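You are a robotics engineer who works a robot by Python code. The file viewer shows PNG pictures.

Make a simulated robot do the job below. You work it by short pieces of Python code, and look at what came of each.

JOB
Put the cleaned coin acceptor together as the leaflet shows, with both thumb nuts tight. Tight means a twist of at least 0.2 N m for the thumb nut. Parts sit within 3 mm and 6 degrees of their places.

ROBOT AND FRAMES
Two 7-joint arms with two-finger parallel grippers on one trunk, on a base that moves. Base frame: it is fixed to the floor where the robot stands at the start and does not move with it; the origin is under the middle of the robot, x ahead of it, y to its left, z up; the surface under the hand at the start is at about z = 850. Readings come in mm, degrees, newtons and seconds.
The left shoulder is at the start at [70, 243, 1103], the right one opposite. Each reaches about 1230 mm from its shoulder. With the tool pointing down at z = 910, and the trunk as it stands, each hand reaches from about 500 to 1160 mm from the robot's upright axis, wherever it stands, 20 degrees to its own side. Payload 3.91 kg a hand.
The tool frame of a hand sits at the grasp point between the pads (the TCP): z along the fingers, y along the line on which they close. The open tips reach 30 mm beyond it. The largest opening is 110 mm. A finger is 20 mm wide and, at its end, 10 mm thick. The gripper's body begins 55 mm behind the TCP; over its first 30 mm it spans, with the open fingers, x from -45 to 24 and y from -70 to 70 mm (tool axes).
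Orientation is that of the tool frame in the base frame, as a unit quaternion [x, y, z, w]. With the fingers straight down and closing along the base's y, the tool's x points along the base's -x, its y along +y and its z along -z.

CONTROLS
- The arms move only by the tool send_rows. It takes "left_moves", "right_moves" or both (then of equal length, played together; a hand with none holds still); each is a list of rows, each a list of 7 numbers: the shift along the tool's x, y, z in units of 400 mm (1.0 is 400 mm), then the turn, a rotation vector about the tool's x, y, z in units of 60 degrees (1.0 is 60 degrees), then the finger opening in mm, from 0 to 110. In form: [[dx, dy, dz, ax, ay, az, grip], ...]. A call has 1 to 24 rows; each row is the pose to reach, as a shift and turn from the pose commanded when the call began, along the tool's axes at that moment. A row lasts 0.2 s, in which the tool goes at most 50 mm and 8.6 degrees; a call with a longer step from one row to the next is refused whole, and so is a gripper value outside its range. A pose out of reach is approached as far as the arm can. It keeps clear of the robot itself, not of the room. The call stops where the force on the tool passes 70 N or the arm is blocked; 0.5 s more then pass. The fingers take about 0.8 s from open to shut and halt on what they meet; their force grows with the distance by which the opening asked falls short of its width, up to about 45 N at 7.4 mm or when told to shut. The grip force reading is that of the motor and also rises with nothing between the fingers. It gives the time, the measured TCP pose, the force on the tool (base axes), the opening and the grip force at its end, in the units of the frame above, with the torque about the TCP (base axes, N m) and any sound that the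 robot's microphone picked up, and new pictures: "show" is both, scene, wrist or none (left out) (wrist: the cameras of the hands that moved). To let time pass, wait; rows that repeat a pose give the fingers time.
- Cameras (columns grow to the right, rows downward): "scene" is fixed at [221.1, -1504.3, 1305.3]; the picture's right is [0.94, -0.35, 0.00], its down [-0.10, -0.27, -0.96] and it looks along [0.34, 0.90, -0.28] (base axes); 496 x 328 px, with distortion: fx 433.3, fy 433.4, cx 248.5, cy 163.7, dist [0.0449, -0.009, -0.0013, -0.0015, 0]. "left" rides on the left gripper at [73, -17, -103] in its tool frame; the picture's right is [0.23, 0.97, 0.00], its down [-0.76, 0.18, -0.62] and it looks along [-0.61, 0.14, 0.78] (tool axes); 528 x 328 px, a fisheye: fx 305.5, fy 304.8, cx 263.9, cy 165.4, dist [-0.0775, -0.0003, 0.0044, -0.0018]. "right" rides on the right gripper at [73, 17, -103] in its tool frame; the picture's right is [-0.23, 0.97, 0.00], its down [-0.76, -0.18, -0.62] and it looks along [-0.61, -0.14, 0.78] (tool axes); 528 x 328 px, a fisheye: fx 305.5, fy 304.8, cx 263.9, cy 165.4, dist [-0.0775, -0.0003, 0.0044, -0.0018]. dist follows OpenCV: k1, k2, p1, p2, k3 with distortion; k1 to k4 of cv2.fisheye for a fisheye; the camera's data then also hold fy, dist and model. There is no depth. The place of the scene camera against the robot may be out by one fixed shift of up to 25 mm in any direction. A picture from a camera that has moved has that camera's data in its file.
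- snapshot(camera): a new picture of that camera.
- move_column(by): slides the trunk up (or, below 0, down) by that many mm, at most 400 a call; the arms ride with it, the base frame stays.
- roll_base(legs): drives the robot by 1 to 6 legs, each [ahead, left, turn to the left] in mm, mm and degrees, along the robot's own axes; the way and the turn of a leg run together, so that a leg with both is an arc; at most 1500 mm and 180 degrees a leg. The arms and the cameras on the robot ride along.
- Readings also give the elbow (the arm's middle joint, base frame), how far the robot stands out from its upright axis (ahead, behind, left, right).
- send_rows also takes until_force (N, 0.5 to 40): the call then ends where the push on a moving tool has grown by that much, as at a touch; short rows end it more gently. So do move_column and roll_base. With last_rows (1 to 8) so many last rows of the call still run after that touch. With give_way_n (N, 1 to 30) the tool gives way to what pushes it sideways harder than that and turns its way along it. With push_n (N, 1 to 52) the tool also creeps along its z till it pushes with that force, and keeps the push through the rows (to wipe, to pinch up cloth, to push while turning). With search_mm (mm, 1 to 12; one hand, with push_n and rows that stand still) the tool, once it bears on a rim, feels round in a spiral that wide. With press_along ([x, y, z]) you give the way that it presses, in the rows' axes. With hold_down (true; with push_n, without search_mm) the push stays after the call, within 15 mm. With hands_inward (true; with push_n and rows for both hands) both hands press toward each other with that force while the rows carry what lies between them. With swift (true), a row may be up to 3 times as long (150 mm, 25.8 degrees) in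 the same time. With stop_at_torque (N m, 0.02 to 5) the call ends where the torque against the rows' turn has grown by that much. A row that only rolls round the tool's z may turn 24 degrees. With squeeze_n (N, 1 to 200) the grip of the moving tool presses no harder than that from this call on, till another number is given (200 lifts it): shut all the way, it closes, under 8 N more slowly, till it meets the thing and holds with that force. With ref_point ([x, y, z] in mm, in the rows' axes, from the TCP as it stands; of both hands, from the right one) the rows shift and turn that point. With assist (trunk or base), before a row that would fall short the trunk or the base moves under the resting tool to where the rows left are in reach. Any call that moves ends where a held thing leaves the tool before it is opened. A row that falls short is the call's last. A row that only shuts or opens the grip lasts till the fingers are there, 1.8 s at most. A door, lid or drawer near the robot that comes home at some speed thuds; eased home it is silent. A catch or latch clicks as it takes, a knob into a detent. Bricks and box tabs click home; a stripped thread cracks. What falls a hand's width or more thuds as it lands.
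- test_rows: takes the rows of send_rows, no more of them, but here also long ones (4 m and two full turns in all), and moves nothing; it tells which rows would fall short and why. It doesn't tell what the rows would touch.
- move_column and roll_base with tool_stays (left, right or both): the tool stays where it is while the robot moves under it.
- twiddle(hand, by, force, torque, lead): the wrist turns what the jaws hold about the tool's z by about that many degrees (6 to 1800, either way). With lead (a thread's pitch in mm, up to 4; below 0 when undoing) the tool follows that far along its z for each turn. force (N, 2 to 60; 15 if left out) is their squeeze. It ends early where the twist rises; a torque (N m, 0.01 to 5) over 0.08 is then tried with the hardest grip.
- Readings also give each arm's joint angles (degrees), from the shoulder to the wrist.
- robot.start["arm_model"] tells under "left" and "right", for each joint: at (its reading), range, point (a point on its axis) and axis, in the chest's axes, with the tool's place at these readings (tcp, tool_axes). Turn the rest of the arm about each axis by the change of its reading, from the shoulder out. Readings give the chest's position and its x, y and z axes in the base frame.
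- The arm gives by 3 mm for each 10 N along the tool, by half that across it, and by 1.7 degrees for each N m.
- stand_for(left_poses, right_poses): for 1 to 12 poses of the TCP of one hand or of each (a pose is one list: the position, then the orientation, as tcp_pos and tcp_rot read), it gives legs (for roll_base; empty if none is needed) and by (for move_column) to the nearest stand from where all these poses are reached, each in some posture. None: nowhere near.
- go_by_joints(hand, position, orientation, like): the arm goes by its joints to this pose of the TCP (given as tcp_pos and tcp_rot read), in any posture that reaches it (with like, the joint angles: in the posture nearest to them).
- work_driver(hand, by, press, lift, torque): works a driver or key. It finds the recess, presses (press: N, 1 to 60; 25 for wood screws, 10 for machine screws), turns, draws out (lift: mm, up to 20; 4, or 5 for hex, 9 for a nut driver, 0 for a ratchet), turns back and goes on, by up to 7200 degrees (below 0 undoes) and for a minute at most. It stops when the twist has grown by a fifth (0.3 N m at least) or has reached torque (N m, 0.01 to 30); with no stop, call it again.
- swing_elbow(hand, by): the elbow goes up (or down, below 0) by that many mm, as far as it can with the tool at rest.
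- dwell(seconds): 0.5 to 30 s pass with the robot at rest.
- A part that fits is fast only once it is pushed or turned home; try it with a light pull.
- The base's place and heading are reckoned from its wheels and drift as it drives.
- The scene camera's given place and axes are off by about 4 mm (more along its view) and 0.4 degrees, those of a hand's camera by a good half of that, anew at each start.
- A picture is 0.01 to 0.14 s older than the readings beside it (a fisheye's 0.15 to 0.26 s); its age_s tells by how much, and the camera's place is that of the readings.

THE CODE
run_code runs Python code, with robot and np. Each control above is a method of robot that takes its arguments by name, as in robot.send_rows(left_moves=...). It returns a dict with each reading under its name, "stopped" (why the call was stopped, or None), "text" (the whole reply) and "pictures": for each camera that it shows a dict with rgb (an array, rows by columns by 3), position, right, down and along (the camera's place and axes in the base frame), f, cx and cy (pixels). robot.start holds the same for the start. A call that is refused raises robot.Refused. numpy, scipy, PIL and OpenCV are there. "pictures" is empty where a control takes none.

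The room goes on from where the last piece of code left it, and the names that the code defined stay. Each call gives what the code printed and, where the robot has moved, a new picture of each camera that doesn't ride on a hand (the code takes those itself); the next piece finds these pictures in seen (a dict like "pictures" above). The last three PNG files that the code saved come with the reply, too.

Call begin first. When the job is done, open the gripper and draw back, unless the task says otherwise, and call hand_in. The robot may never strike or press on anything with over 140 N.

Request:
begin()

```text
The code runs in /workdir/runs/start0.
clock: 0.0
left_tcp_pos: [762.3, -117.9, 1167.2]
left_tcp_rot: [0.0, 1.0, 0.001, -0.001]
left_force: [-0.6, 0.7, -0.4]
left_torque: [0.02, 0.04, 0.02]
left_opening: 110.0
left_gripper_force: 0.1
left_joint angles: [93.1, 11.3, -65.1, 86.2, 91.2, -115.3, 75.7]
left_elbow: [604.4, 314.8, 1148.3]
right_tcp_pos: [451.2, -681.8, 1107.4]
right_tcp_rot: [-0.001, 1.0, 0.001, 0.002]
right_force: [0.0, -0.4, -0.1]
right_torque: [-0.01, 0.0, -0.05]
right_opening: 109.9
right_gripper_force: 0.0
right_joint angles: [-66.0, 79.0, 94.0, 117.4, 98.8, -115.7, 18.2]
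right_elbow: [10.3, -778.9, 1076.2]
trunk travel left (down, up): [-548.0, 392.0]
robot x, y, heading: [1.2, 2.5, 0.3]
stands out: [817.0, 270.0, 400.0, 860.0]
chest position: [8.6, -4.3, 1102.1]
chest axes: [[1.0, 0.0, -0.0075], [0.0, 1.0, 0.005], [0.0075, -0.005, 1.0]]
at 0 s; pictures: scene
```

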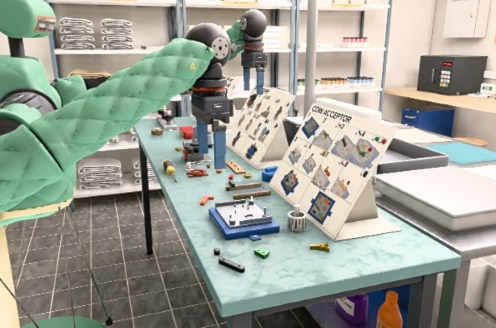

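```python
from PIL import Image
import cv2
print(robot.start.keys())
print(robot.start['text'])
print(robot.start['arm_model'])
def save(p,name,s=2):
    im=Image.fromarray(p['rgb']); im=im.resize((int(im.width*s),int(im.height*s)),Image.LANCZOS); im.save(name)
for c in ['scene','left','right']:
    r=robot.snapshot(camera=c)
    p=r['pictures'][c]
    print({k:v for k,v in p.items() if k!='rgb'})
    save(p,c+'.png',3)
```

```text
dict_keys(['stopped', 'text', 'clock', 'left_tcp_pos', 'left_tcp_rot', 'left_force', 'left_torque', 'left_opening', 'left_gripper_force', 'left_joint angles', 'left_elbow', 'right_tcp_pos', 'right_tcp_rot', 'right_force', 'right_torque', 'right_opening', 'right_gripper_force', 'right_joint angles', 'right_elbow', 'trunk travel left (down, up)', 'robot x, y, heading', 'stands out', 'chest position', 'chest axes', 'pictures', 'arm_model'])
clock: 0.0
left_tcp_pos: [762.3, -117.9, 1167.2]
left_tcp_rot: [0.0, 1.0, 0.001, -0.001]
left_force: [-0.6, 0.7, -0.4]
left_torque: [0.02, 0.04, 0.02]
left_opening: 110.0
left_gripper_force: 0.1
left_joint angles: [93.1, 11.3, -65.1, 86.2, 91.2, -115.3, 75.7]
left_elbow: [604.4, 314.8, 1148.3]
right_tcp_pos: [451.2, -681.8, 1107.4]
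right_tcp_rot: [-0.001, 1.0, 0.001, 0.002]
right_force: [0.0, -0.4, -0.1]
right_torque: [-0.01, 0.0, -0.05]
right_opening: 109.9
right_gripper_force: 0.0
right_joint angles: [-66.0, 79.0, 94.0, 117.4, 98.8, -115.7, 18.2]
right_elbow: [10.3, -778.9, 1076.2]
trunk travel left (down, up): [-548.0, 392.0]
robot x, y, heading: [1.2, 2.5, 0.3]
stands out: [817.0, 270.0, 400.0, 860.0]
chest position: [8.6, -4.3, 1102.1]
chest axes: [[1.0, 0.0, -0.0075], [0.0, 1.0, 0.005], [0.0075, -0.005, 1.0]]
{'left': {'at': [93.1, 11.32, -65.1, 86.18, 91.18, -115.34, 75.73], 'range': [[-66.0, 170.0], [-23.0, 147.0], [-147.0, 147.0], [2.0, 144.0], [-164.0, 164.0], [-115.0, 115.0], [-172.0, 172.0]], 'point': [[61.8, 161.4, 0.4], [61.8, 248.0, 0.0], [220.5, 279.9, 9.6], [596.7, 321.4, 48.2], [667.2, 191.5, 119.4], [740.7, -104.5, 268.3], [741.5, -105.0, 213.3]], 'axis': [[0.0, -1.0, 0.005], [-0.0615, 0.005, 0.9981], [-0.9787, -0.1966, -0.0593], [0.1383, -0.4173, -0.8982], [-0.2167, 0.8722, -0.4386], [-0.969, -0.2466, -0.0116], [-0.0142, 0.0086, 0.9999]], 'slides': [False, False, False, False, False, False, False], 'tcp': [743.4, -106.2, 78.3], 'tool_axes': [[-0.9999, -0.0001, -0.0142], [0.0, 1.0, -0.0087], [0.0142, -0.0086, -0.9999]]}, 'right': {'at': [-66.03, 78.97, 94.0, 117.44, 98.82, -115.75, 18.25], 'range': [[-66.0, 170.0], [-23.0, 147.0], [-147.0, 147.0], [2.0, 144.0], [-164.0, 164.0], [-115.0, 115.0], [-172.0, 172.0]], 'point': [[61.7, -150.4, 2.0], [61.7, -237.0, 2.4], [33.5, -396.3, -9.6], [-0.5, -775.0, -20.3], [143.7, -765.0, 57.2], [430.9, -668.3, 210.0], [432.1, -668.7, 155.1]], 'axis': [[0.0, -1.0, 0.005], [-0.413, 0.0046, 0.9107], [-0.1743, -0.9819, -0.0741], [-0.4743, 0.0177, 0.8802], [0.8462, 0.2851, 0.4503], [0.3128, -0.9497, 0.0135], [0.021, -0.0073, -0.9998]], 'slides': [False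, False, False, False, False, False, False], 'tcp': [434.9, -669.7, 20.1], 'tool_axes': [[-0.9998, 0.0002, -0.021], [0.0003, 1.0, -0.0073], [0.021, -0.0073, -0.9998]]}}
{'position': array([  221.1, -1504.3,  1305.3]), 'right': array([ 0.9364, -0.3509,  0.    ]), 'down': array([-0.0994, -0.2653, -0.959 ]), 'along': array([ 0.3366,  0.898 , -0.2834]), 'f': 433.3, 'cx': 248.5, 'cy': 163.7, 'fy': 433.4, 'dist': array([ 0.0449, -0.009 , -0.0013, -0.0015,  0.    ]), 'model': 'radial', 'age_s': 0.044}
{'position': array([ 688.4, -135.2, 1270.5]), 'right': array([-0.2261,  0.9741,  0.0023]), 'down': array([0.7627, 0.1756, 0.6225]), 'along': array([ 0.606 ,  0.1425, -0.7826]), 'f': 305.5, 'cx': 263.9, 'cy': 165.4, 'fy': 304.8, 'dist': array([-0.0775, -0.0003,  0.0044, -0.0018]), 'model': 'fisheye', 'age_s': 0.183}
{'position': array([ 377.8, -664.3, 1210.2]), 'right': array([0.2267, 0.974 , 0.0043]), 'down': array([ 0.7582, -0.1793,  0.6269]), 'along': array([ 0.6113, -0.1388, -0.779 ]), 'f': 305.5, 'cx': 263.9, 'cy': 165.4, 'fy': 304.8, 'dist': array([-0.0775, -0.0003,  0.0044, -0.0018]), 'model': 'fisheye', 'age_s': 0.171}
at 0 s; pictures: scene.png, left.png, right.png
```

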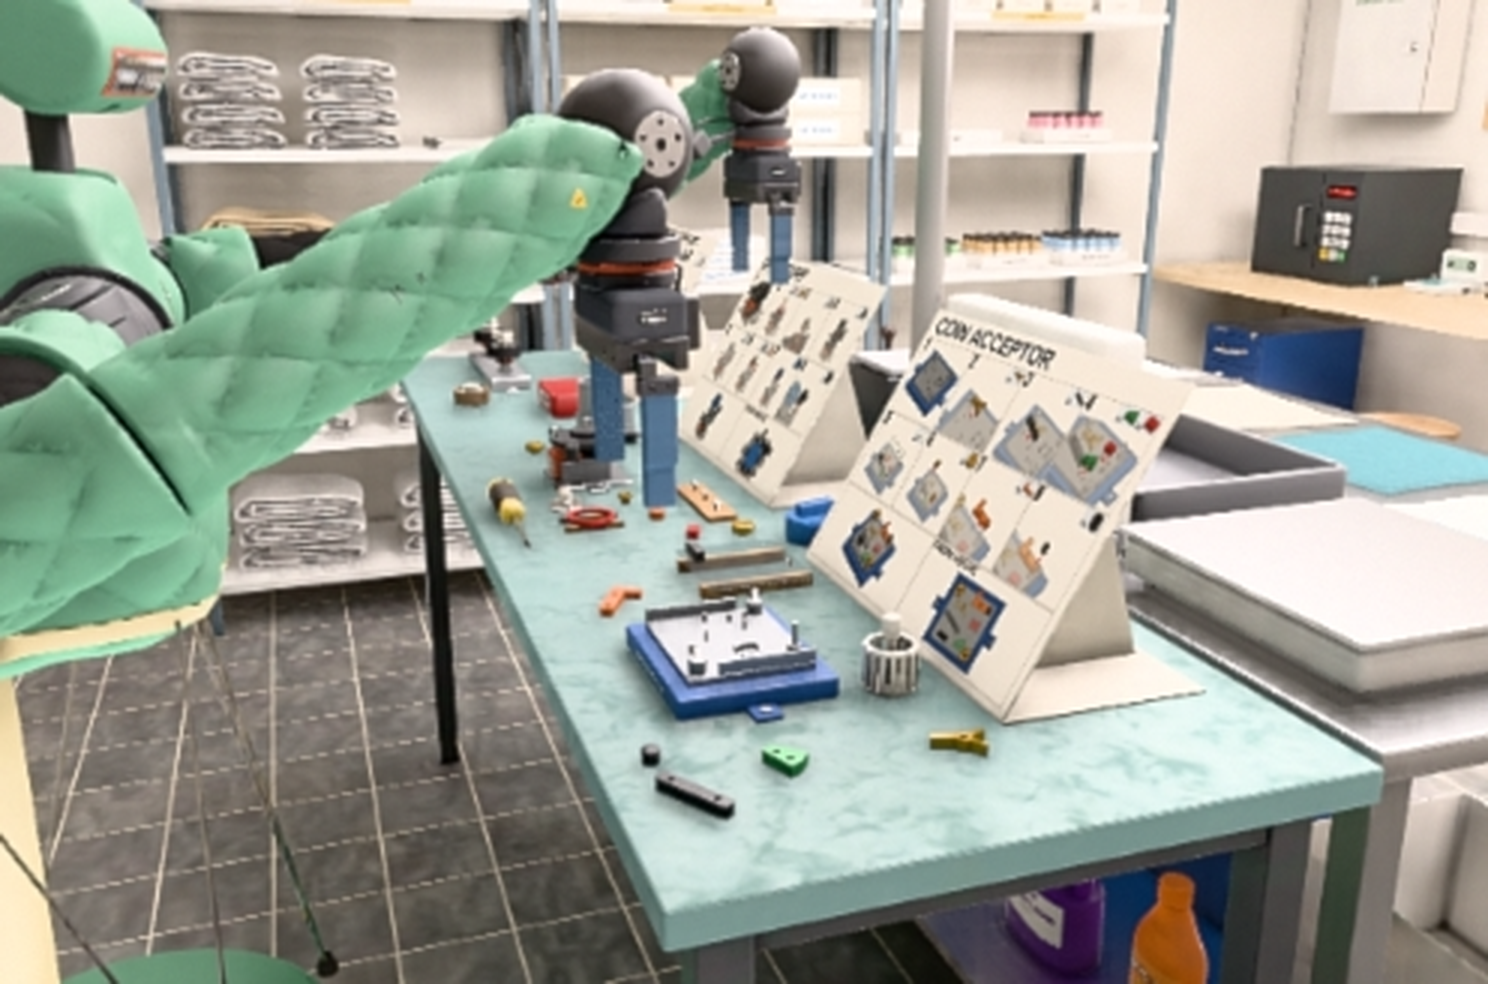

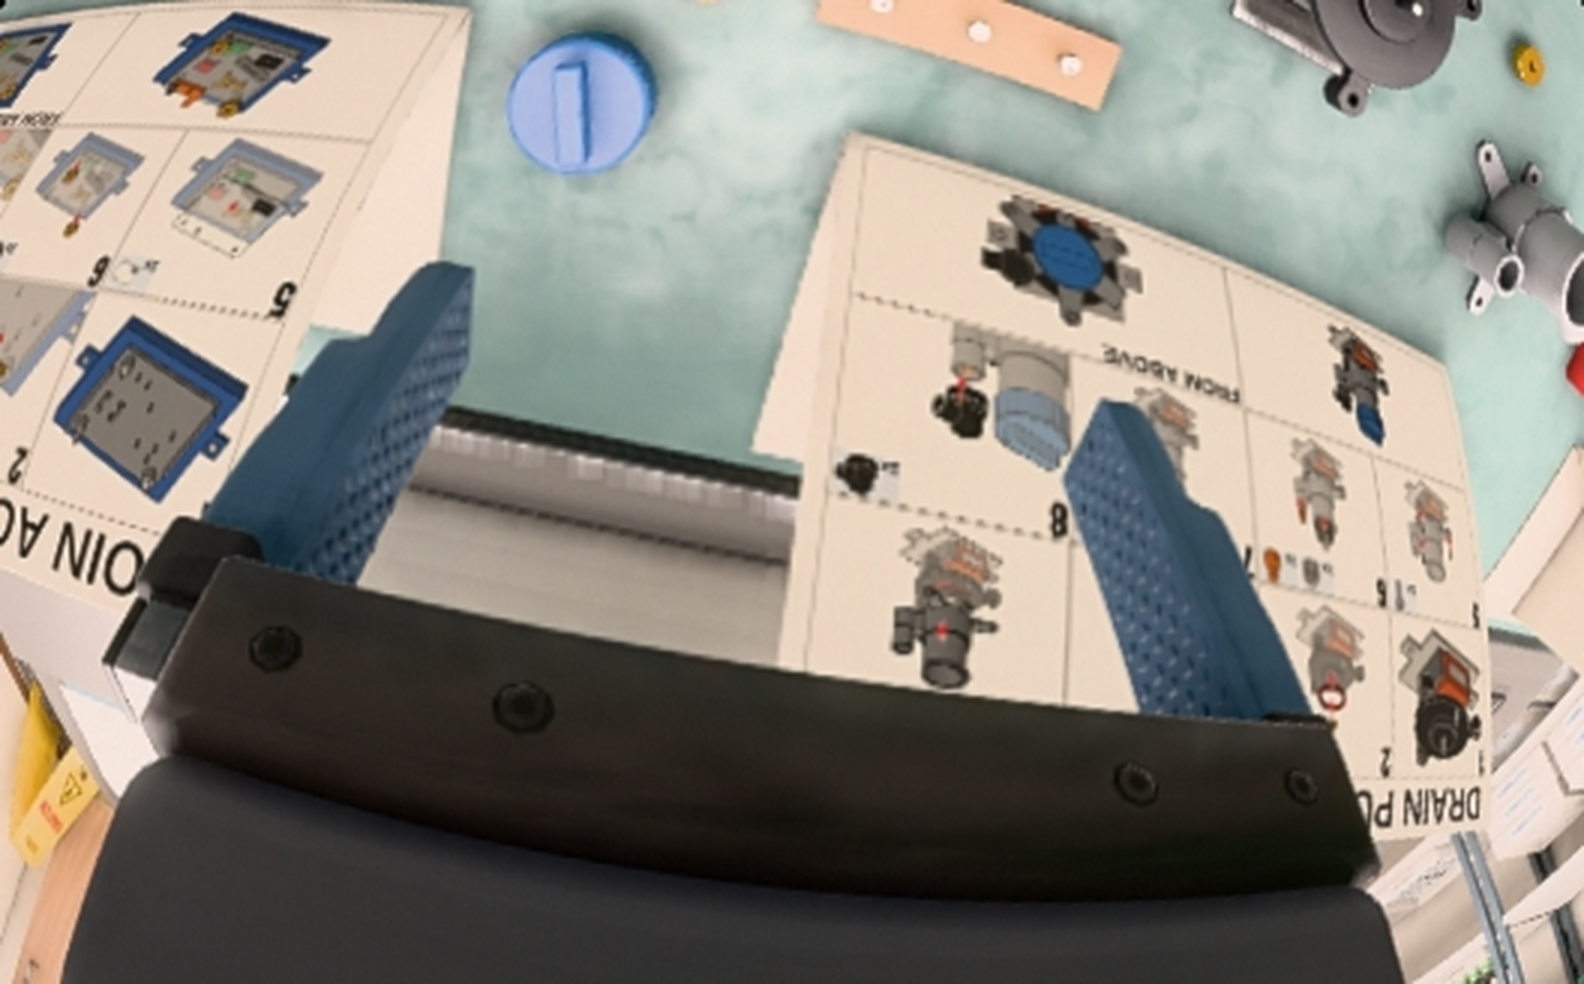

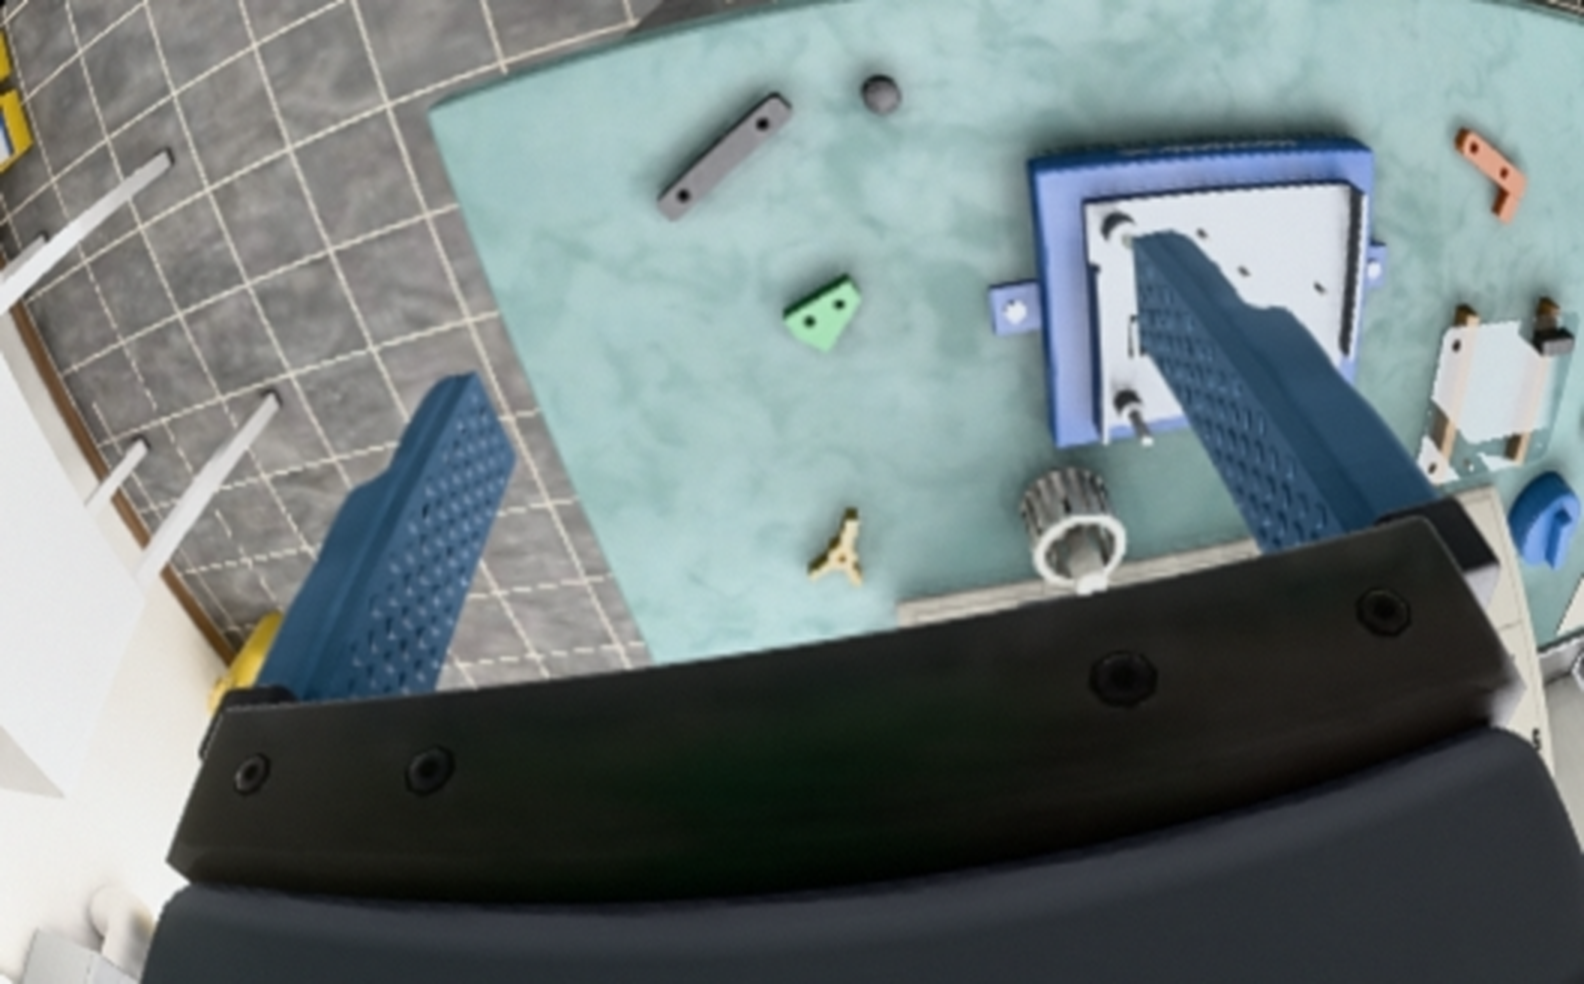

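```python
from scipy.spatial.transform import Rotation as Rot, Slerp
import time
np.set_printoptions(precision=2,suppress=True,linewidth=160)
S={'last':robot.start}
def upd(r):
    if r is not None and 'right_tcp_pos' in r: S['last']=r
    return r
def pose(h):
    r=S['last']; return np.array(r[h+'_tcp_pos'],float), Rot.from_quat(r[h+'_tcp_rot'])
def camR(p): return np.array([p['right'],p['down'],p['along']],float)
def proj(p,P):
    P=np.atleast_2d(np.array(P,float)); Q=(P-p['position'])@camR(p).T
    d=p['dist']
    if p['model']=='fisheye':
        r=np.hypot(Q[:,0],Q[:,1]); th=np.arctan2(r,Q[:,2])
        td=th*(1+d[0]*th**2+d[1]*th**4+d[2]*th**6+d[3]*th**8)
        s=td/np.maximum(r,1e-9)
        return np.c_[p['cx']+p['f']*Q[:,0]*s,p['cy']+p['fy']*Q[:,1]*s]
    x=Q[:,0]/Q[:,2];y=Q[:,1]/Q[:,2];r2=x*x+y*y
    k=1+d[0]*r2+d[1]*r2**2+d[4]*r2**3
    xx=x*k+2*d[2]*x*y+d[3]*(r2+2*x*x); yy=y*k+d[2]*(r2+2*y*y)+2*d[3]*x*y
    return np.c_[p['cx']+p['f']*xx,p['cy']+p['fy']*yy]
def ray(p,uv):
    uv=np.atleast_2d(np.array(uv,float)); d=p['dist']
    if p['model']=='fisheye':
        x=(uv[:,0]-p['cx'])/p['f'];y=(uv[:,1]-p['cy'])/p['fy'];td=np.hypot(x,y);th=td.copy()
        for i in range(20):
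            th=td/(1+d[0]*th**2+d[1]*th**4+d[2]*th**6+d[3]*th**8)
        s=np.sin(th)/np.maximum(td,1e-9)
        Q=np.c_[x*s,y*s,np.cos(th)]
    else:
        K=np.array([[p['f'],0,p['cx']],[0,p['fy'],p['cy']],[0,0,1]])
        q=cv2.undistortPoints(uv.reshape(-1,1,2),K,np.array(d)).reshape(-1,2)
        Q=np.c_[q,np.ones(len(q))];Q/=np.linalg.norm(Q,axis=1)[:,None]
    return Q@camR(p)
def onz(p,uv,z):
    d=ray(p,uv);t=(z-p['position'][2])/d[:,2];return p['position']+d*t[:,None]
def tri(obs):
    A=np.zeros((3,3));b=np.zeros(3)
    for p,uv in obs:
        d=ray(p,uv)[0];M=np.eye(3)-np.outer(d,d);A+=M;b+=M@p['position']
    X=np.linalg.solve(A,b)
    return X,[float(np.round(np.linalg.norm(proj(p,X)[0]-uv),2)) for p,uv in obs]
def plane_view(p,O,ex,ey,w,h,res):
    # picture col along ex,row along ey
    u,v=np.meshgrid(np.arange(int(w*res))/res,np.arange(int(h*res))/res)
    P=np.array(O)[None]+u.reshape(-1,1)*np.array(ex)[None]+v.reshape(-1,1)*np.array(ey)[None]
    uv=proj(p,P).reshape(u.shape+(2,)).astype(np.float32)
    return cv2.remap(p['rgb'],uv[...,0],uv[...,1],cv2.INTER_CUBIC)
def ortho(p,x0,x1,y0,y1,z,res=3,grid=20,name=None,marks=None):
    # up = +x, right = -y
    im=plane_view(p,[x1,y1,z],[0,-1,0],[-1,0,0],y1-y0,x1-x0,res).copy()
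    if grid:
        for x in np.arange(np.ceil(x0/grid)*grid,x1,grid):
            r=int(round((x1-x)*res)); cv2.line(im,(0,r),(12,r),(255,0,0),1); cv2.putText(im,'%d'%x,(14,r+4),0,0.4,(255,0,0),1,cv2.LINE_AA)
            for y in np.arange(np.ceil(y0/grid)*grid,y1,grid):
                c=int(round((y1-y)*res)); cv2.circle(im,(c,r),1,(255,0,0),-1)
        for y in np.arange(np.ceil(y0/grid)*grid,y1,grid):
            c=int(round((y1-y)*res)); cv2.line(im,(c,0),(c,10),(255,0,0),1); cv2.putText(im,'%d'%y,(c-18,22),0,0.4,(255,0,0),1,cv2.LINE_AA)
    if marks is not None:
        for m in marks:
            cv2.drawMarker(im,(int(round((y1-m[1])*res)),int(round((x1-m[0])*res))),(255,0,255),cv2.MARKER_CROSS,9,1)
    if name: Image.fromarray(im).save(name)
    return im
def snap(c):
    r=robot.snapshot(camera=c); return r['pictures'][c]
pr0=snap('right');pl0=snap('left');ps0=snap('scene')
ortho(pr0,300,800,-900,-200,850,2,50,'a.png')
ortho(pl0,500,1000,-500,300,850,2,50,'b.png')
for uv in [(1005,720),(807,550),(1190,385),(940,305)]:
    print(onz(ps0,np.array(uv)/3,850))
```

```text
[[ 730.6  -717.12  850.  ]]
[[ 745.43 -293.27  850.  ]]
[[1690.23  266.86  850.  ]]
[[1746.78 1242.48  850.  ]]
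at 0 s; pictures: a.png, b.png
```

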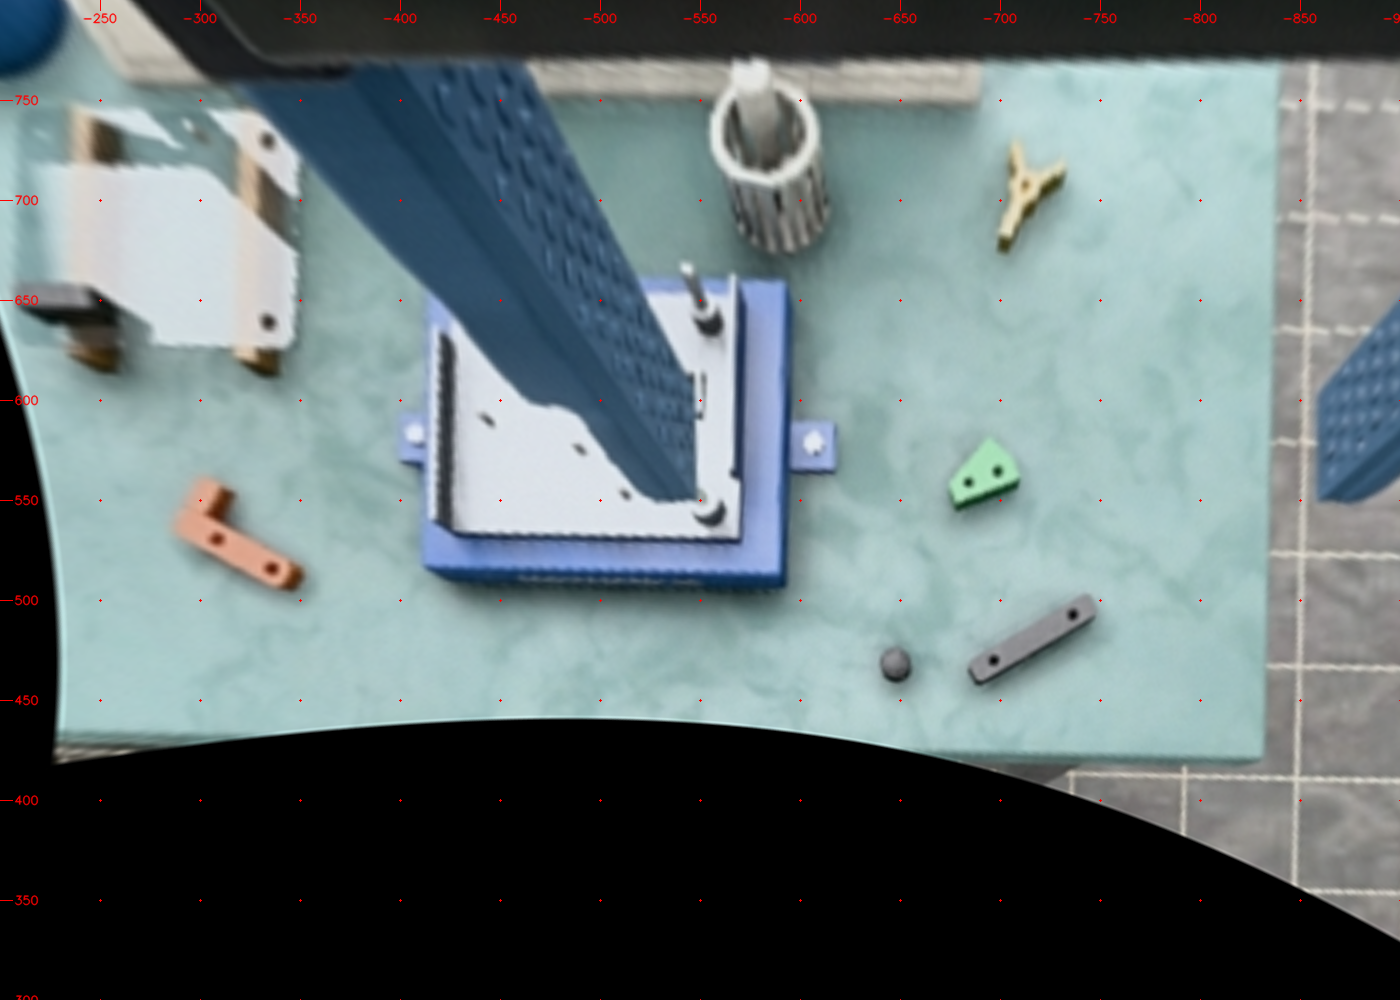

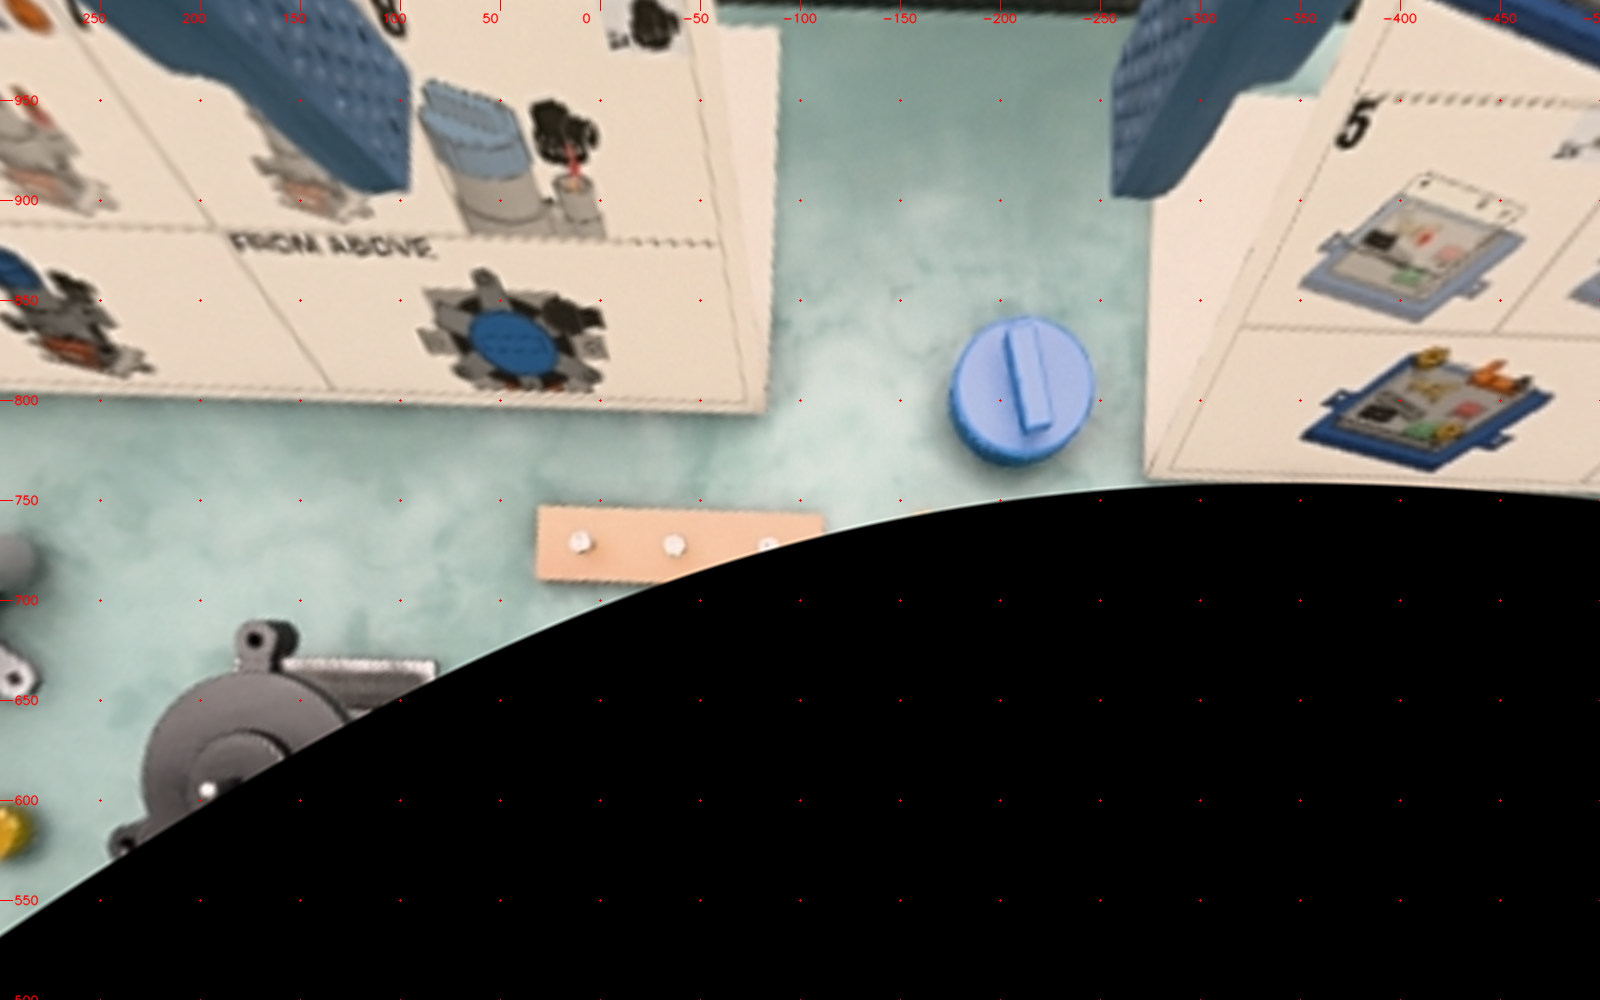

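```python
for uv,y in [((1190,385),-717),((940,305),-293)]:
    d=ray(ps0,np.array(uv)/3)[0];t=(y-ps0['position'][1])/d[1];print(ps0['position']+t*d)
R0=Rot.from_quat([0,1,0,0])
def ori(yaw=0,pitch=0,roll=0):
    # yaw about base z; pitch>0 tips fingers towards the (yawed) +x
    return Rot.from_euler('z',yaw,degrees=True)*Rot.from_euler('y',-pitch,degrees=True)*Rot.from_euler('x',roll,degrees=True)*R0
G={'left':110,'right':110}
def mkrows(p0,r0,p1,r1,g,step=40,astep=7.5,nmin=1):
    dp=r0.inv().apply(p1-p0); rv=np.degrees((r0.inv()*r1).as_rotvec())
    n=int(max(nmin,np.ceil(np.linalg.norm(dp)/step),np.ceil(np.linalg.norm(rv)/astep)))
    return [list(dp*k/n/400)+list(rv*k/n/60)+[g] for k in range(1,n+1)]
def brief(r,h):
    p,R=np.array(r[h+'_tcp_pos']),Rot.from_quat(r[h+'_tcp_rot'])
    e=(R*R0.inv()).as_euler('ZYX',degrees=True)
    print(h,'t%.1f'%r['clock'],'pos',p,'ypr',np.array([e[0],-e[1],e[2]]),'F',r[h+'_force'],'T',r[h+'_torque'],'open',r[h+'_opening'],'gf',r[h+'_gripper_force'],'stop',r['stopped'], {k:v for k,v in r.items() if 'sound' in k or 'heard' in k} or '')
def go(h,p=None,R=None,g=None,step=40,astep=7.5,nmin=1,quiet=False,**kw):
    if g is not None: G[h]=g
    p0,r0=pose(h)
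    p=p0 if p is None else np.array(p,float); R=r0 if R is None else R
    for it in range(10):
        p0,r0=pose(h)
        rows=mkrows(p0,r0,p,R,G[h],step,astep,nmin)
        r=upd(robot.send_rows(**{h+'_moves':rows[:24]},**kw))
        if len(rows)<=24 or r['stopped']: break
    if not quiet: brief(r,h)
    return r
def test(h,p,R):
    p0,r0=pose(h)
    rows=mkrows(p0,r0,np.array(p,float),R,G[h],60,12)
    r=robot.test_rows(**{h+'_moves':rows}); print(r['text']); return r
print(ori(0,40).as_matrix())
test('right',[640,-490,1090],ori(0,35))
```

```text
[ 874.15 -717.   1102.91]
[ 893.91 -293.   1104.52]
[[-0.77  0.    0.64]
 [ 0.    1.    0.  ]
 [-0.64  0.   -0.77]]
every row is in reach
at 0 s; pictures: scene
```

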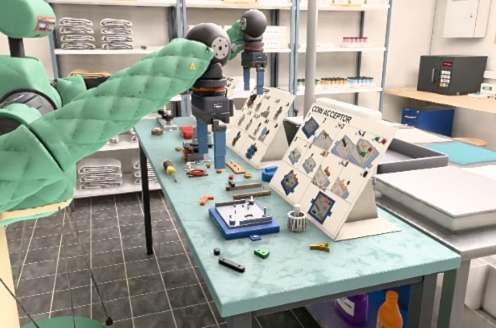

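```python
r=go('right',[600,-490,1130],ori(0,35))
p=snap('right');save(p,'a.png',3)
LO=np.array([905,-276,1106.]);Lex=np.array([-10,-417,0.]);Lex/=np.linalg.norm(Lex);Ley=np.array([760,-273,850.])-LO;Ley-=Lex*(Ley@Lex);Ley/=np.linalg.norm(Ley)
Image.fromarray(plane_view(p,LO-20*Lex-20*Ley,Lex,Ley,460,340,3)).save('b.png')
pL1=p
```

```text
right t2.7 pos [ 601.9 -487.9 1134.5] ypr [-0.04 35.02  0.13] F [0.4, 0.1, 0.3] T [-0.02, -0.02, 0.01] open 109.9 gf 0.0 stop None
at 3 s; pictures: scene, a.png, b.png
```

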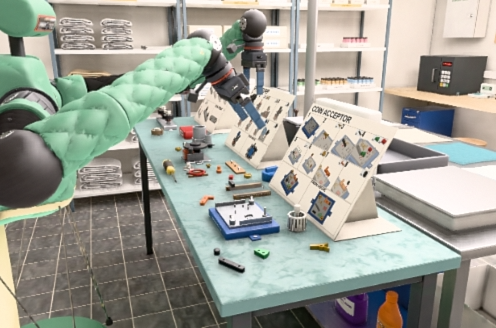

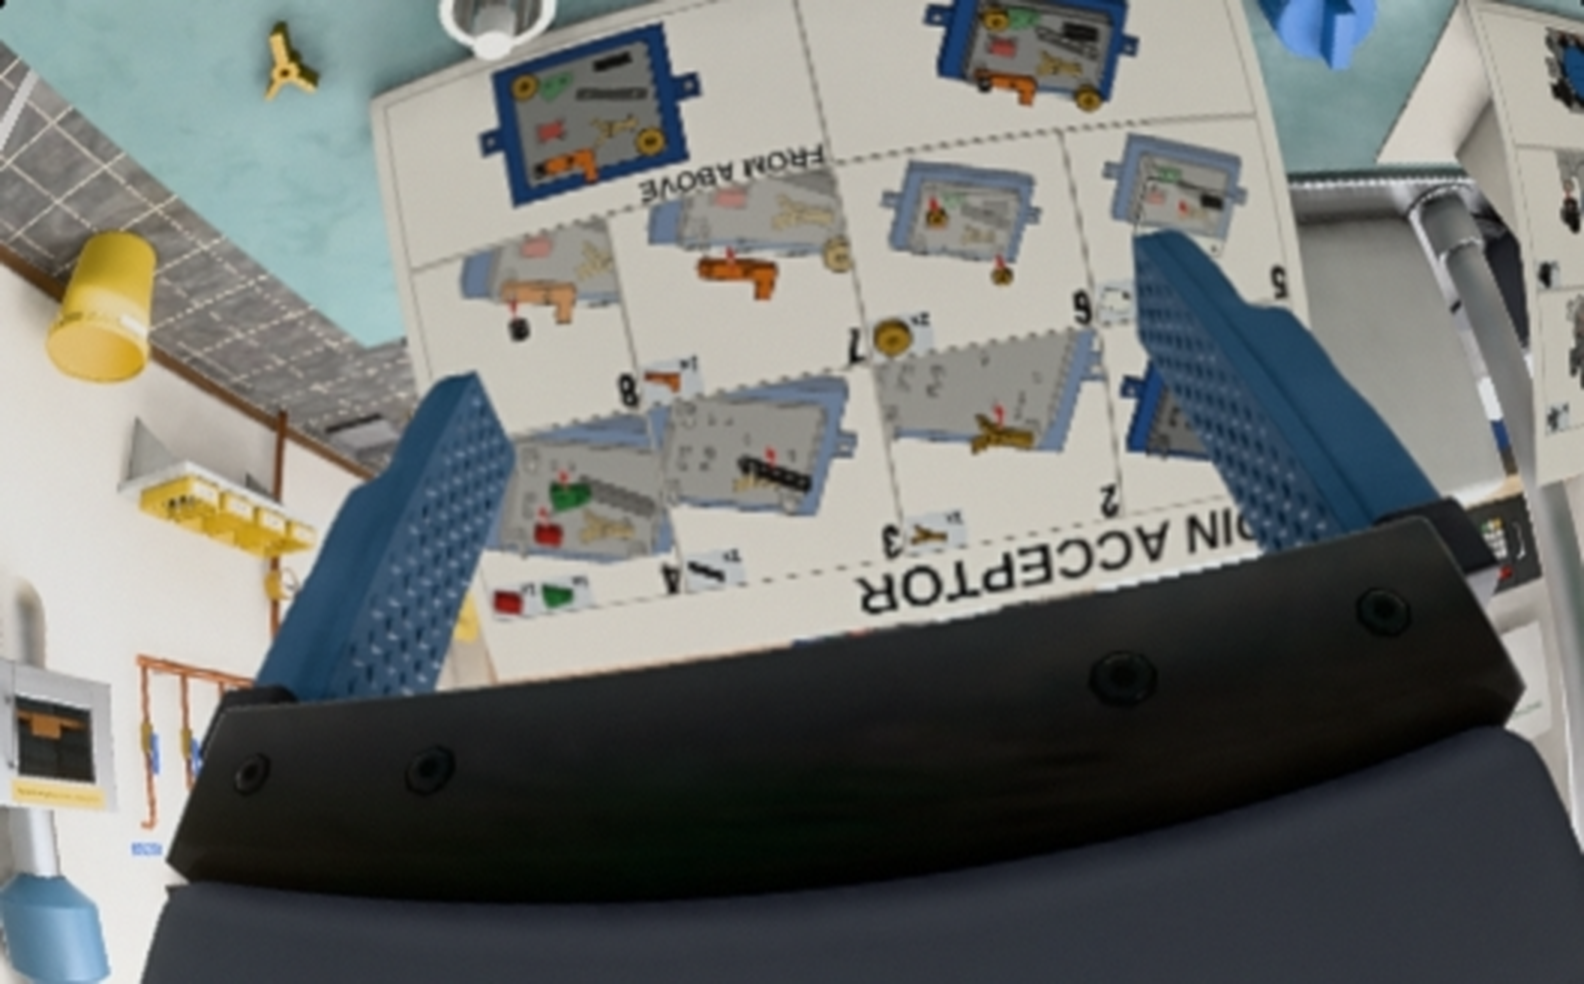

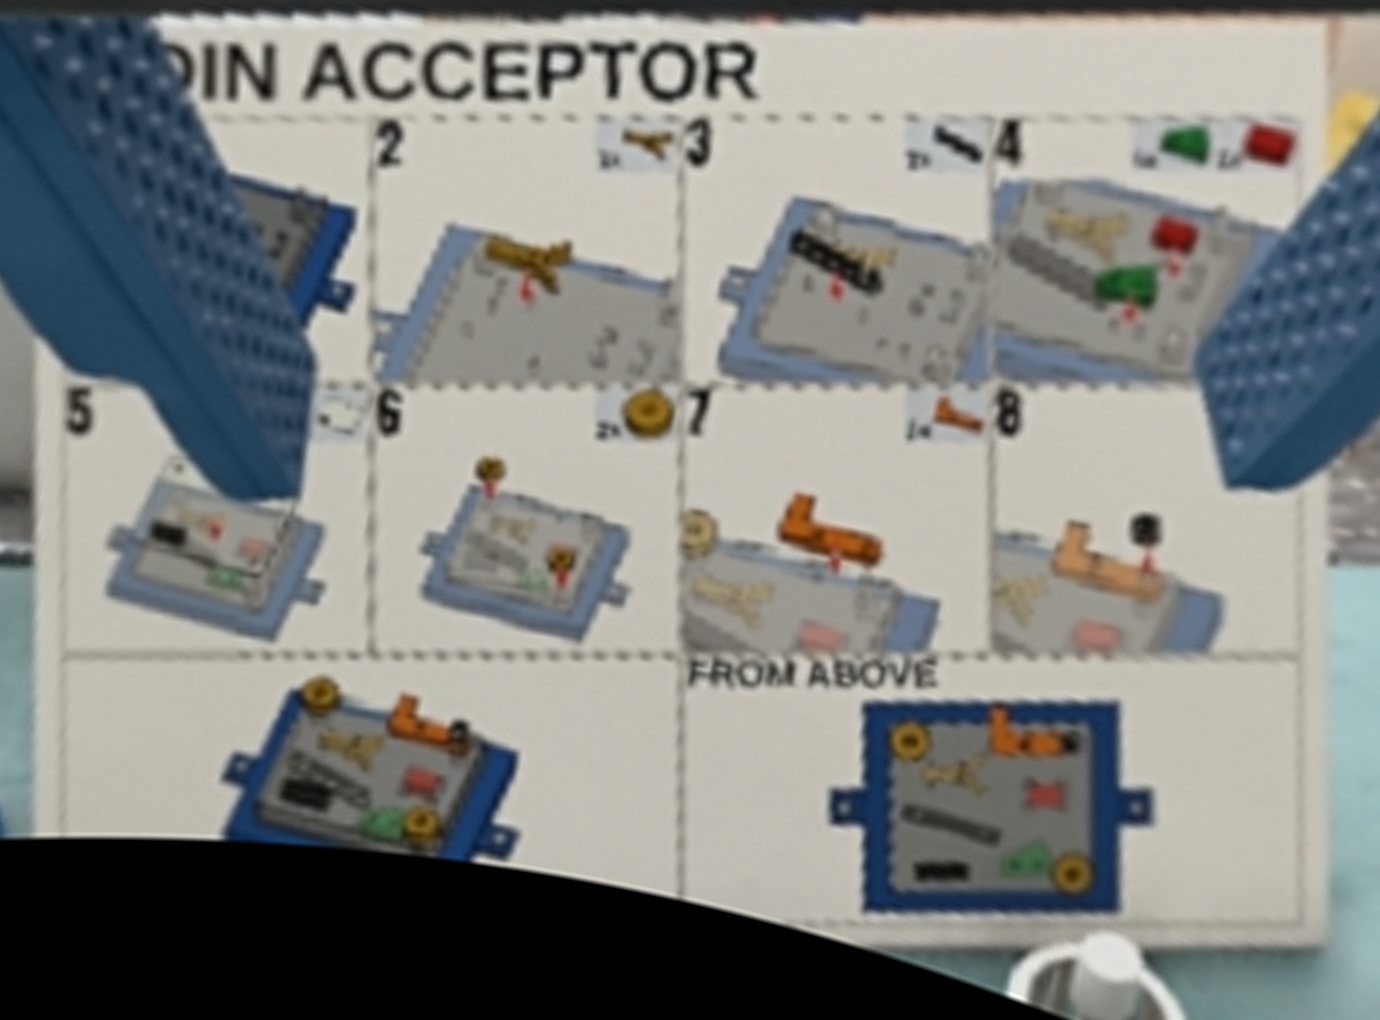

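```python
CAM={'left':np.array([73,-17,-103.]),'right':np.array([73,17,-103.])}
def lookpose(h,T,R,dist,dirt=(-0.42,0,0.91)):
    d=np.array(dirt,float);d/=np.linalg.norm(d)
    return np.array(T)-R.apply(CAM[h]+d*dist)
Ln=np.cross(Ley,Lex); print(Ln)
def leaf(u,v,dist=205,pitch=35,w=220,hh=120,res=6,name='a.png'):
    T=LO+u*Lex+v*Ley;R=ori(0,pitch)
    P=lookpose('right',T,R,dist)
    tip=P+R.apply([-10,0,30]); body=P+R.apply([-45,0,-55])
    print('clear',(tip-LO)@Ln,(body-LO)@Ln,'z',tip[2])
    assert abs((tip-LO)@Ln)>35
    go('right',P,R)
    p=snap('right')
    Image.fromarray(plane_view(p,T-w/2*Lex-hh/2*Ley,Lex,Ley,w,hh,res)).save(name)
    return p
pA=leaf(104,65,name='a.png')
pB=leaf(208,65,name='b.png')
pC=leaf(330,65,name='c.png')
```

```text
[-0.87  0.02  0.49]
clear 48.85602753994579 110.54166518534213 z 1091.300681877202
right t5.1 pos [ 814.8 -394.9 1106.4] ypr [ 0.   35.02  0.  ] F [-1.3, -0.2, -0.2] T [-0.02, -0.03, 0.01] open 109.9 gf 0.0 stop None 
clear 48.856027539945735 110.54166518534207 z 1091.300681877202
right t6.9 pos [ 805.  -504.4 1113.8] ypr [ 0.04 35.02 -0.13] F [0.2, 0.6, 0.4] T [-0.04, -0.03, -0.02] open 109.9 gf 0.1 stop None 
clear 48.85602753994578 110.54166518534211 z 1091.300681877202
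right t8.1 pos [ 808.5 -619.3 1106.6] ypr [ 0.13 35.02 -0.04] F [0.5, -0.3, 0.5] T [0.0, 0.01, -0.01] open 109.9 gf 0.1 stop None
at 8 s; pictures: scene, a.png, b.png, c.png
```

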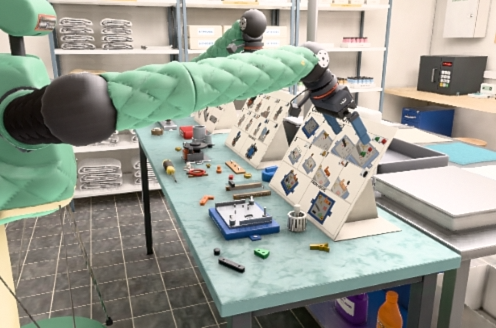

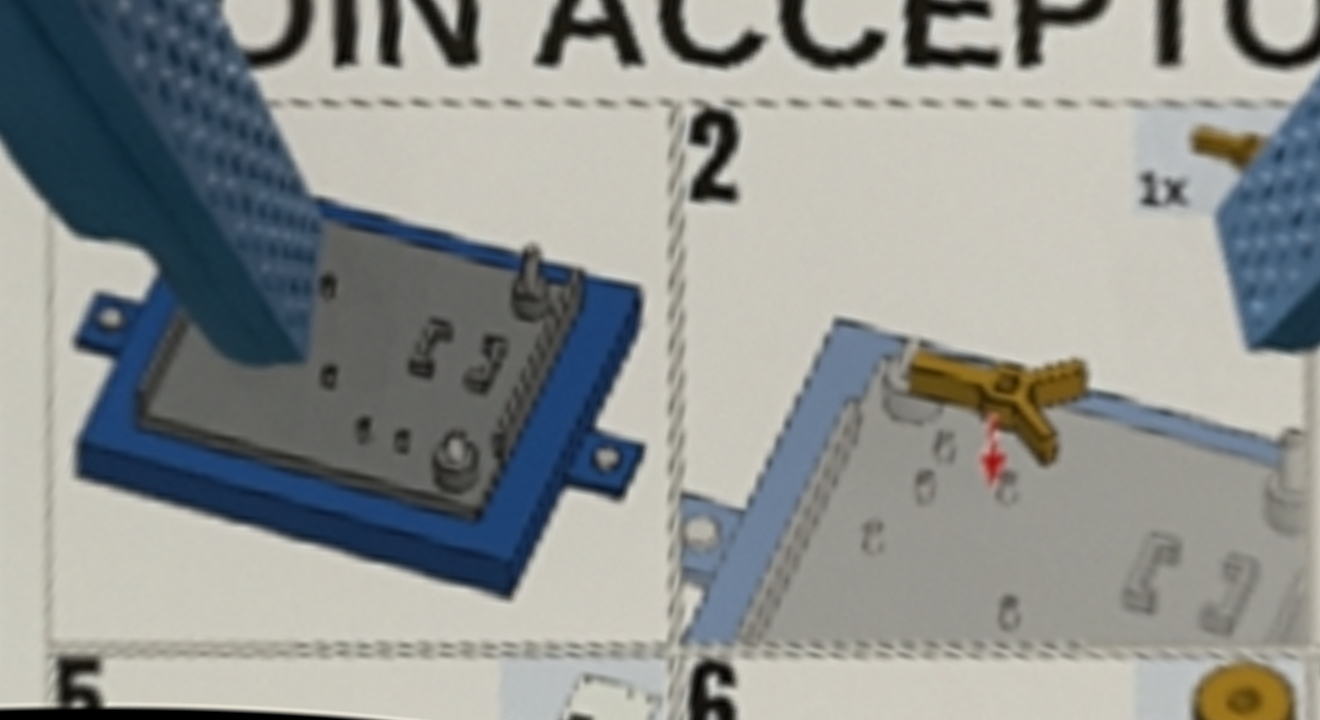

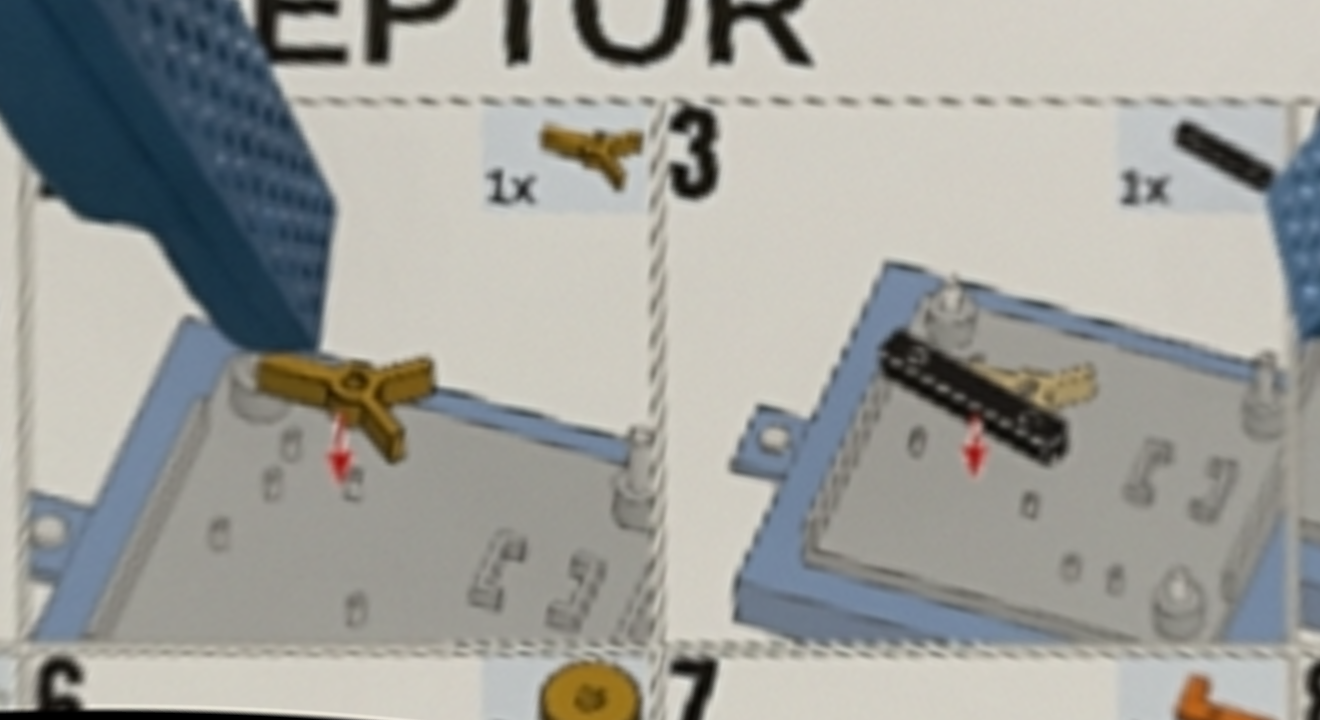

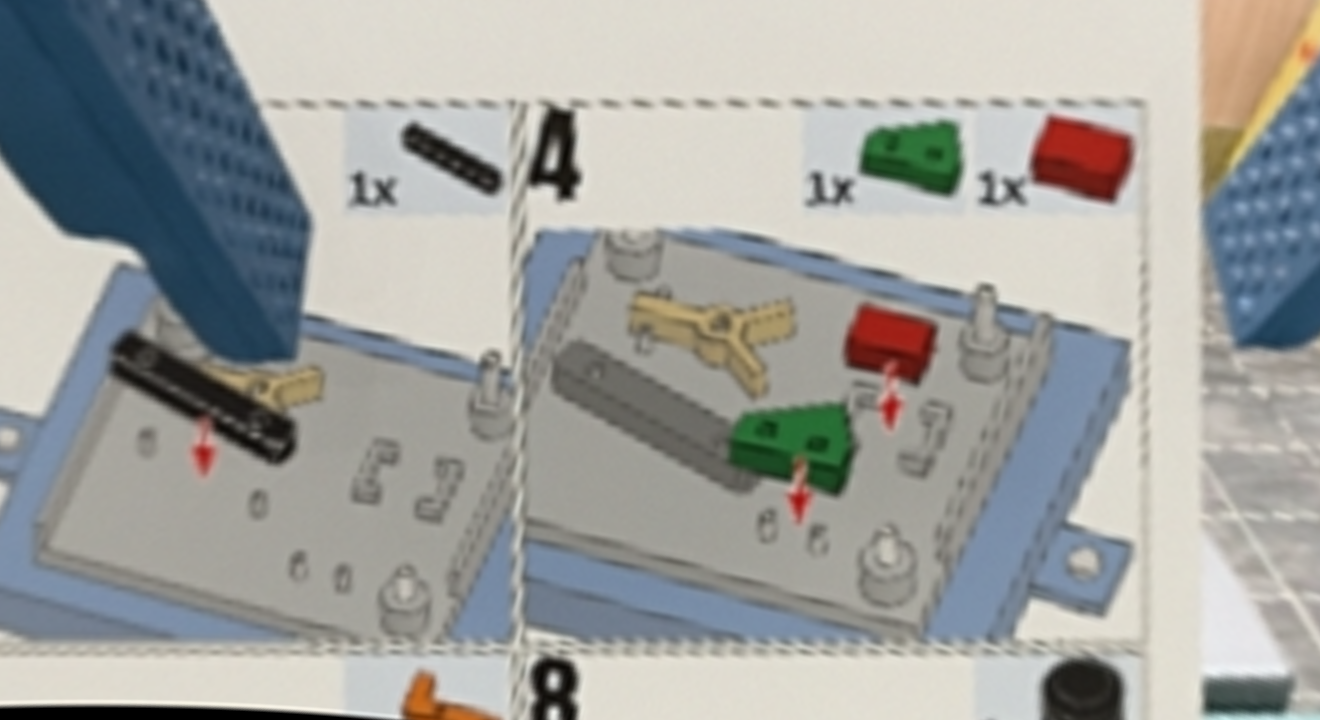

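```python
print(lookpose('right',LO+330*Lex+65*Ley,ori(0,35),205))
r=robot.snapshot(camera='right');print(r['text'])
r=upd(robot.dwell(seconds=1));print(r['text'])
```

```text
[ 806.8  -622.14 1110.14]
taken
clock: 9.1
left_tcp_pos: [760.7, -117.7, 1168.0]
left_tcp_rot: [0.0, 1.0, 0.001, -0.001]
left_force: [-1.3, 0.8, -0.5]
left_mean force: [-0.1, -0.25, 0.01]
left_torque: [0.01, 0.01, 0.04]
left_opening: 110.0
left_gripper_force: 0.0
left_joint angles: [92.9, 11.5, -65.3, 86.7, 91.2, -115.2, 76.1]
left_elbow: [607.3, 319.2, 1148.5]
right_tcp_pos: [808.4, -619.5, 1106.5]
right_tcp_rot: [0.0, 0.954, -0.001, 0.301]
right_force: [-0.7, -0.4, 0.0]
right_mean force: [0.01, 0.2, 0.0]
right_torque: [-0.02, -0.02, -0.03]
right_opening: 109.9
right_gripper_force: 0.2
right_joint angles: [-46.2, 105.5, 55.1, 98.0, 88.1, -63.0, 23.2]
right_elbow: [209.2, -752.9, 1215.1]
trunk travel left (down, up): [-551.0, 389.0]
robot x, y, heading: [1.2, 2.5, 0.3]
stands out: [833.0, 270.0, 401.0, 845.0]
chest position: [10.5, -4.8, 1107.3]
chest axes: [[1.0, 0.0, -0.0094], [0.0, 1.0, 0.0047], [0.0094, -0.0047, 0.9999]]
at 9 s; pictures: scene
```

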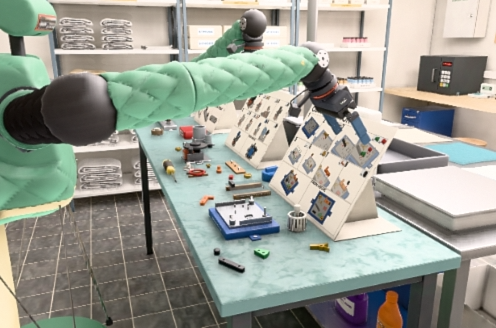

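```python
pD=leaf(345,153,name='a.png')
pE=leaf(235,153,name='b.png')
pF=leaf(85,153,name='c.png')
```

```text
clear 48.85602753994569 110.5416651853421 z 1014.7340576738283
right t10.2 pos [ 759.9 -636.4 1036.5] ypr [ 0.04 35.02 -0.13] F [-0.1, -0.2, -0.2] T [-0.01, 0.02, 0.03] open 109.9 gf 0.1 stop None 
clear 48.85602753994572 110.54166518534211 z 1014.7340576738283
right t11.3 pos [ 763.9 -524.6 1035.8] ypr [-0.27 34.91  0.08] F [-0.8, 0.7, -1.0] T [0.02, 0.0, 0.0] open 109.9 gf 0.1 stop None 
clear 48.85602753994569 110.5416651853421 z 1014.7340576738283
right t12.5 pos [ 774.7 -377.6 1029.8] ypr [-0.27 34.91  0.08] F [1.0, -0.7, 0.6] T [-0.04, 0.01, 0.01] open 109.9 gf 0.0 stop None
at 12 s; pictures: scene, a.png, b.png, c.png
```

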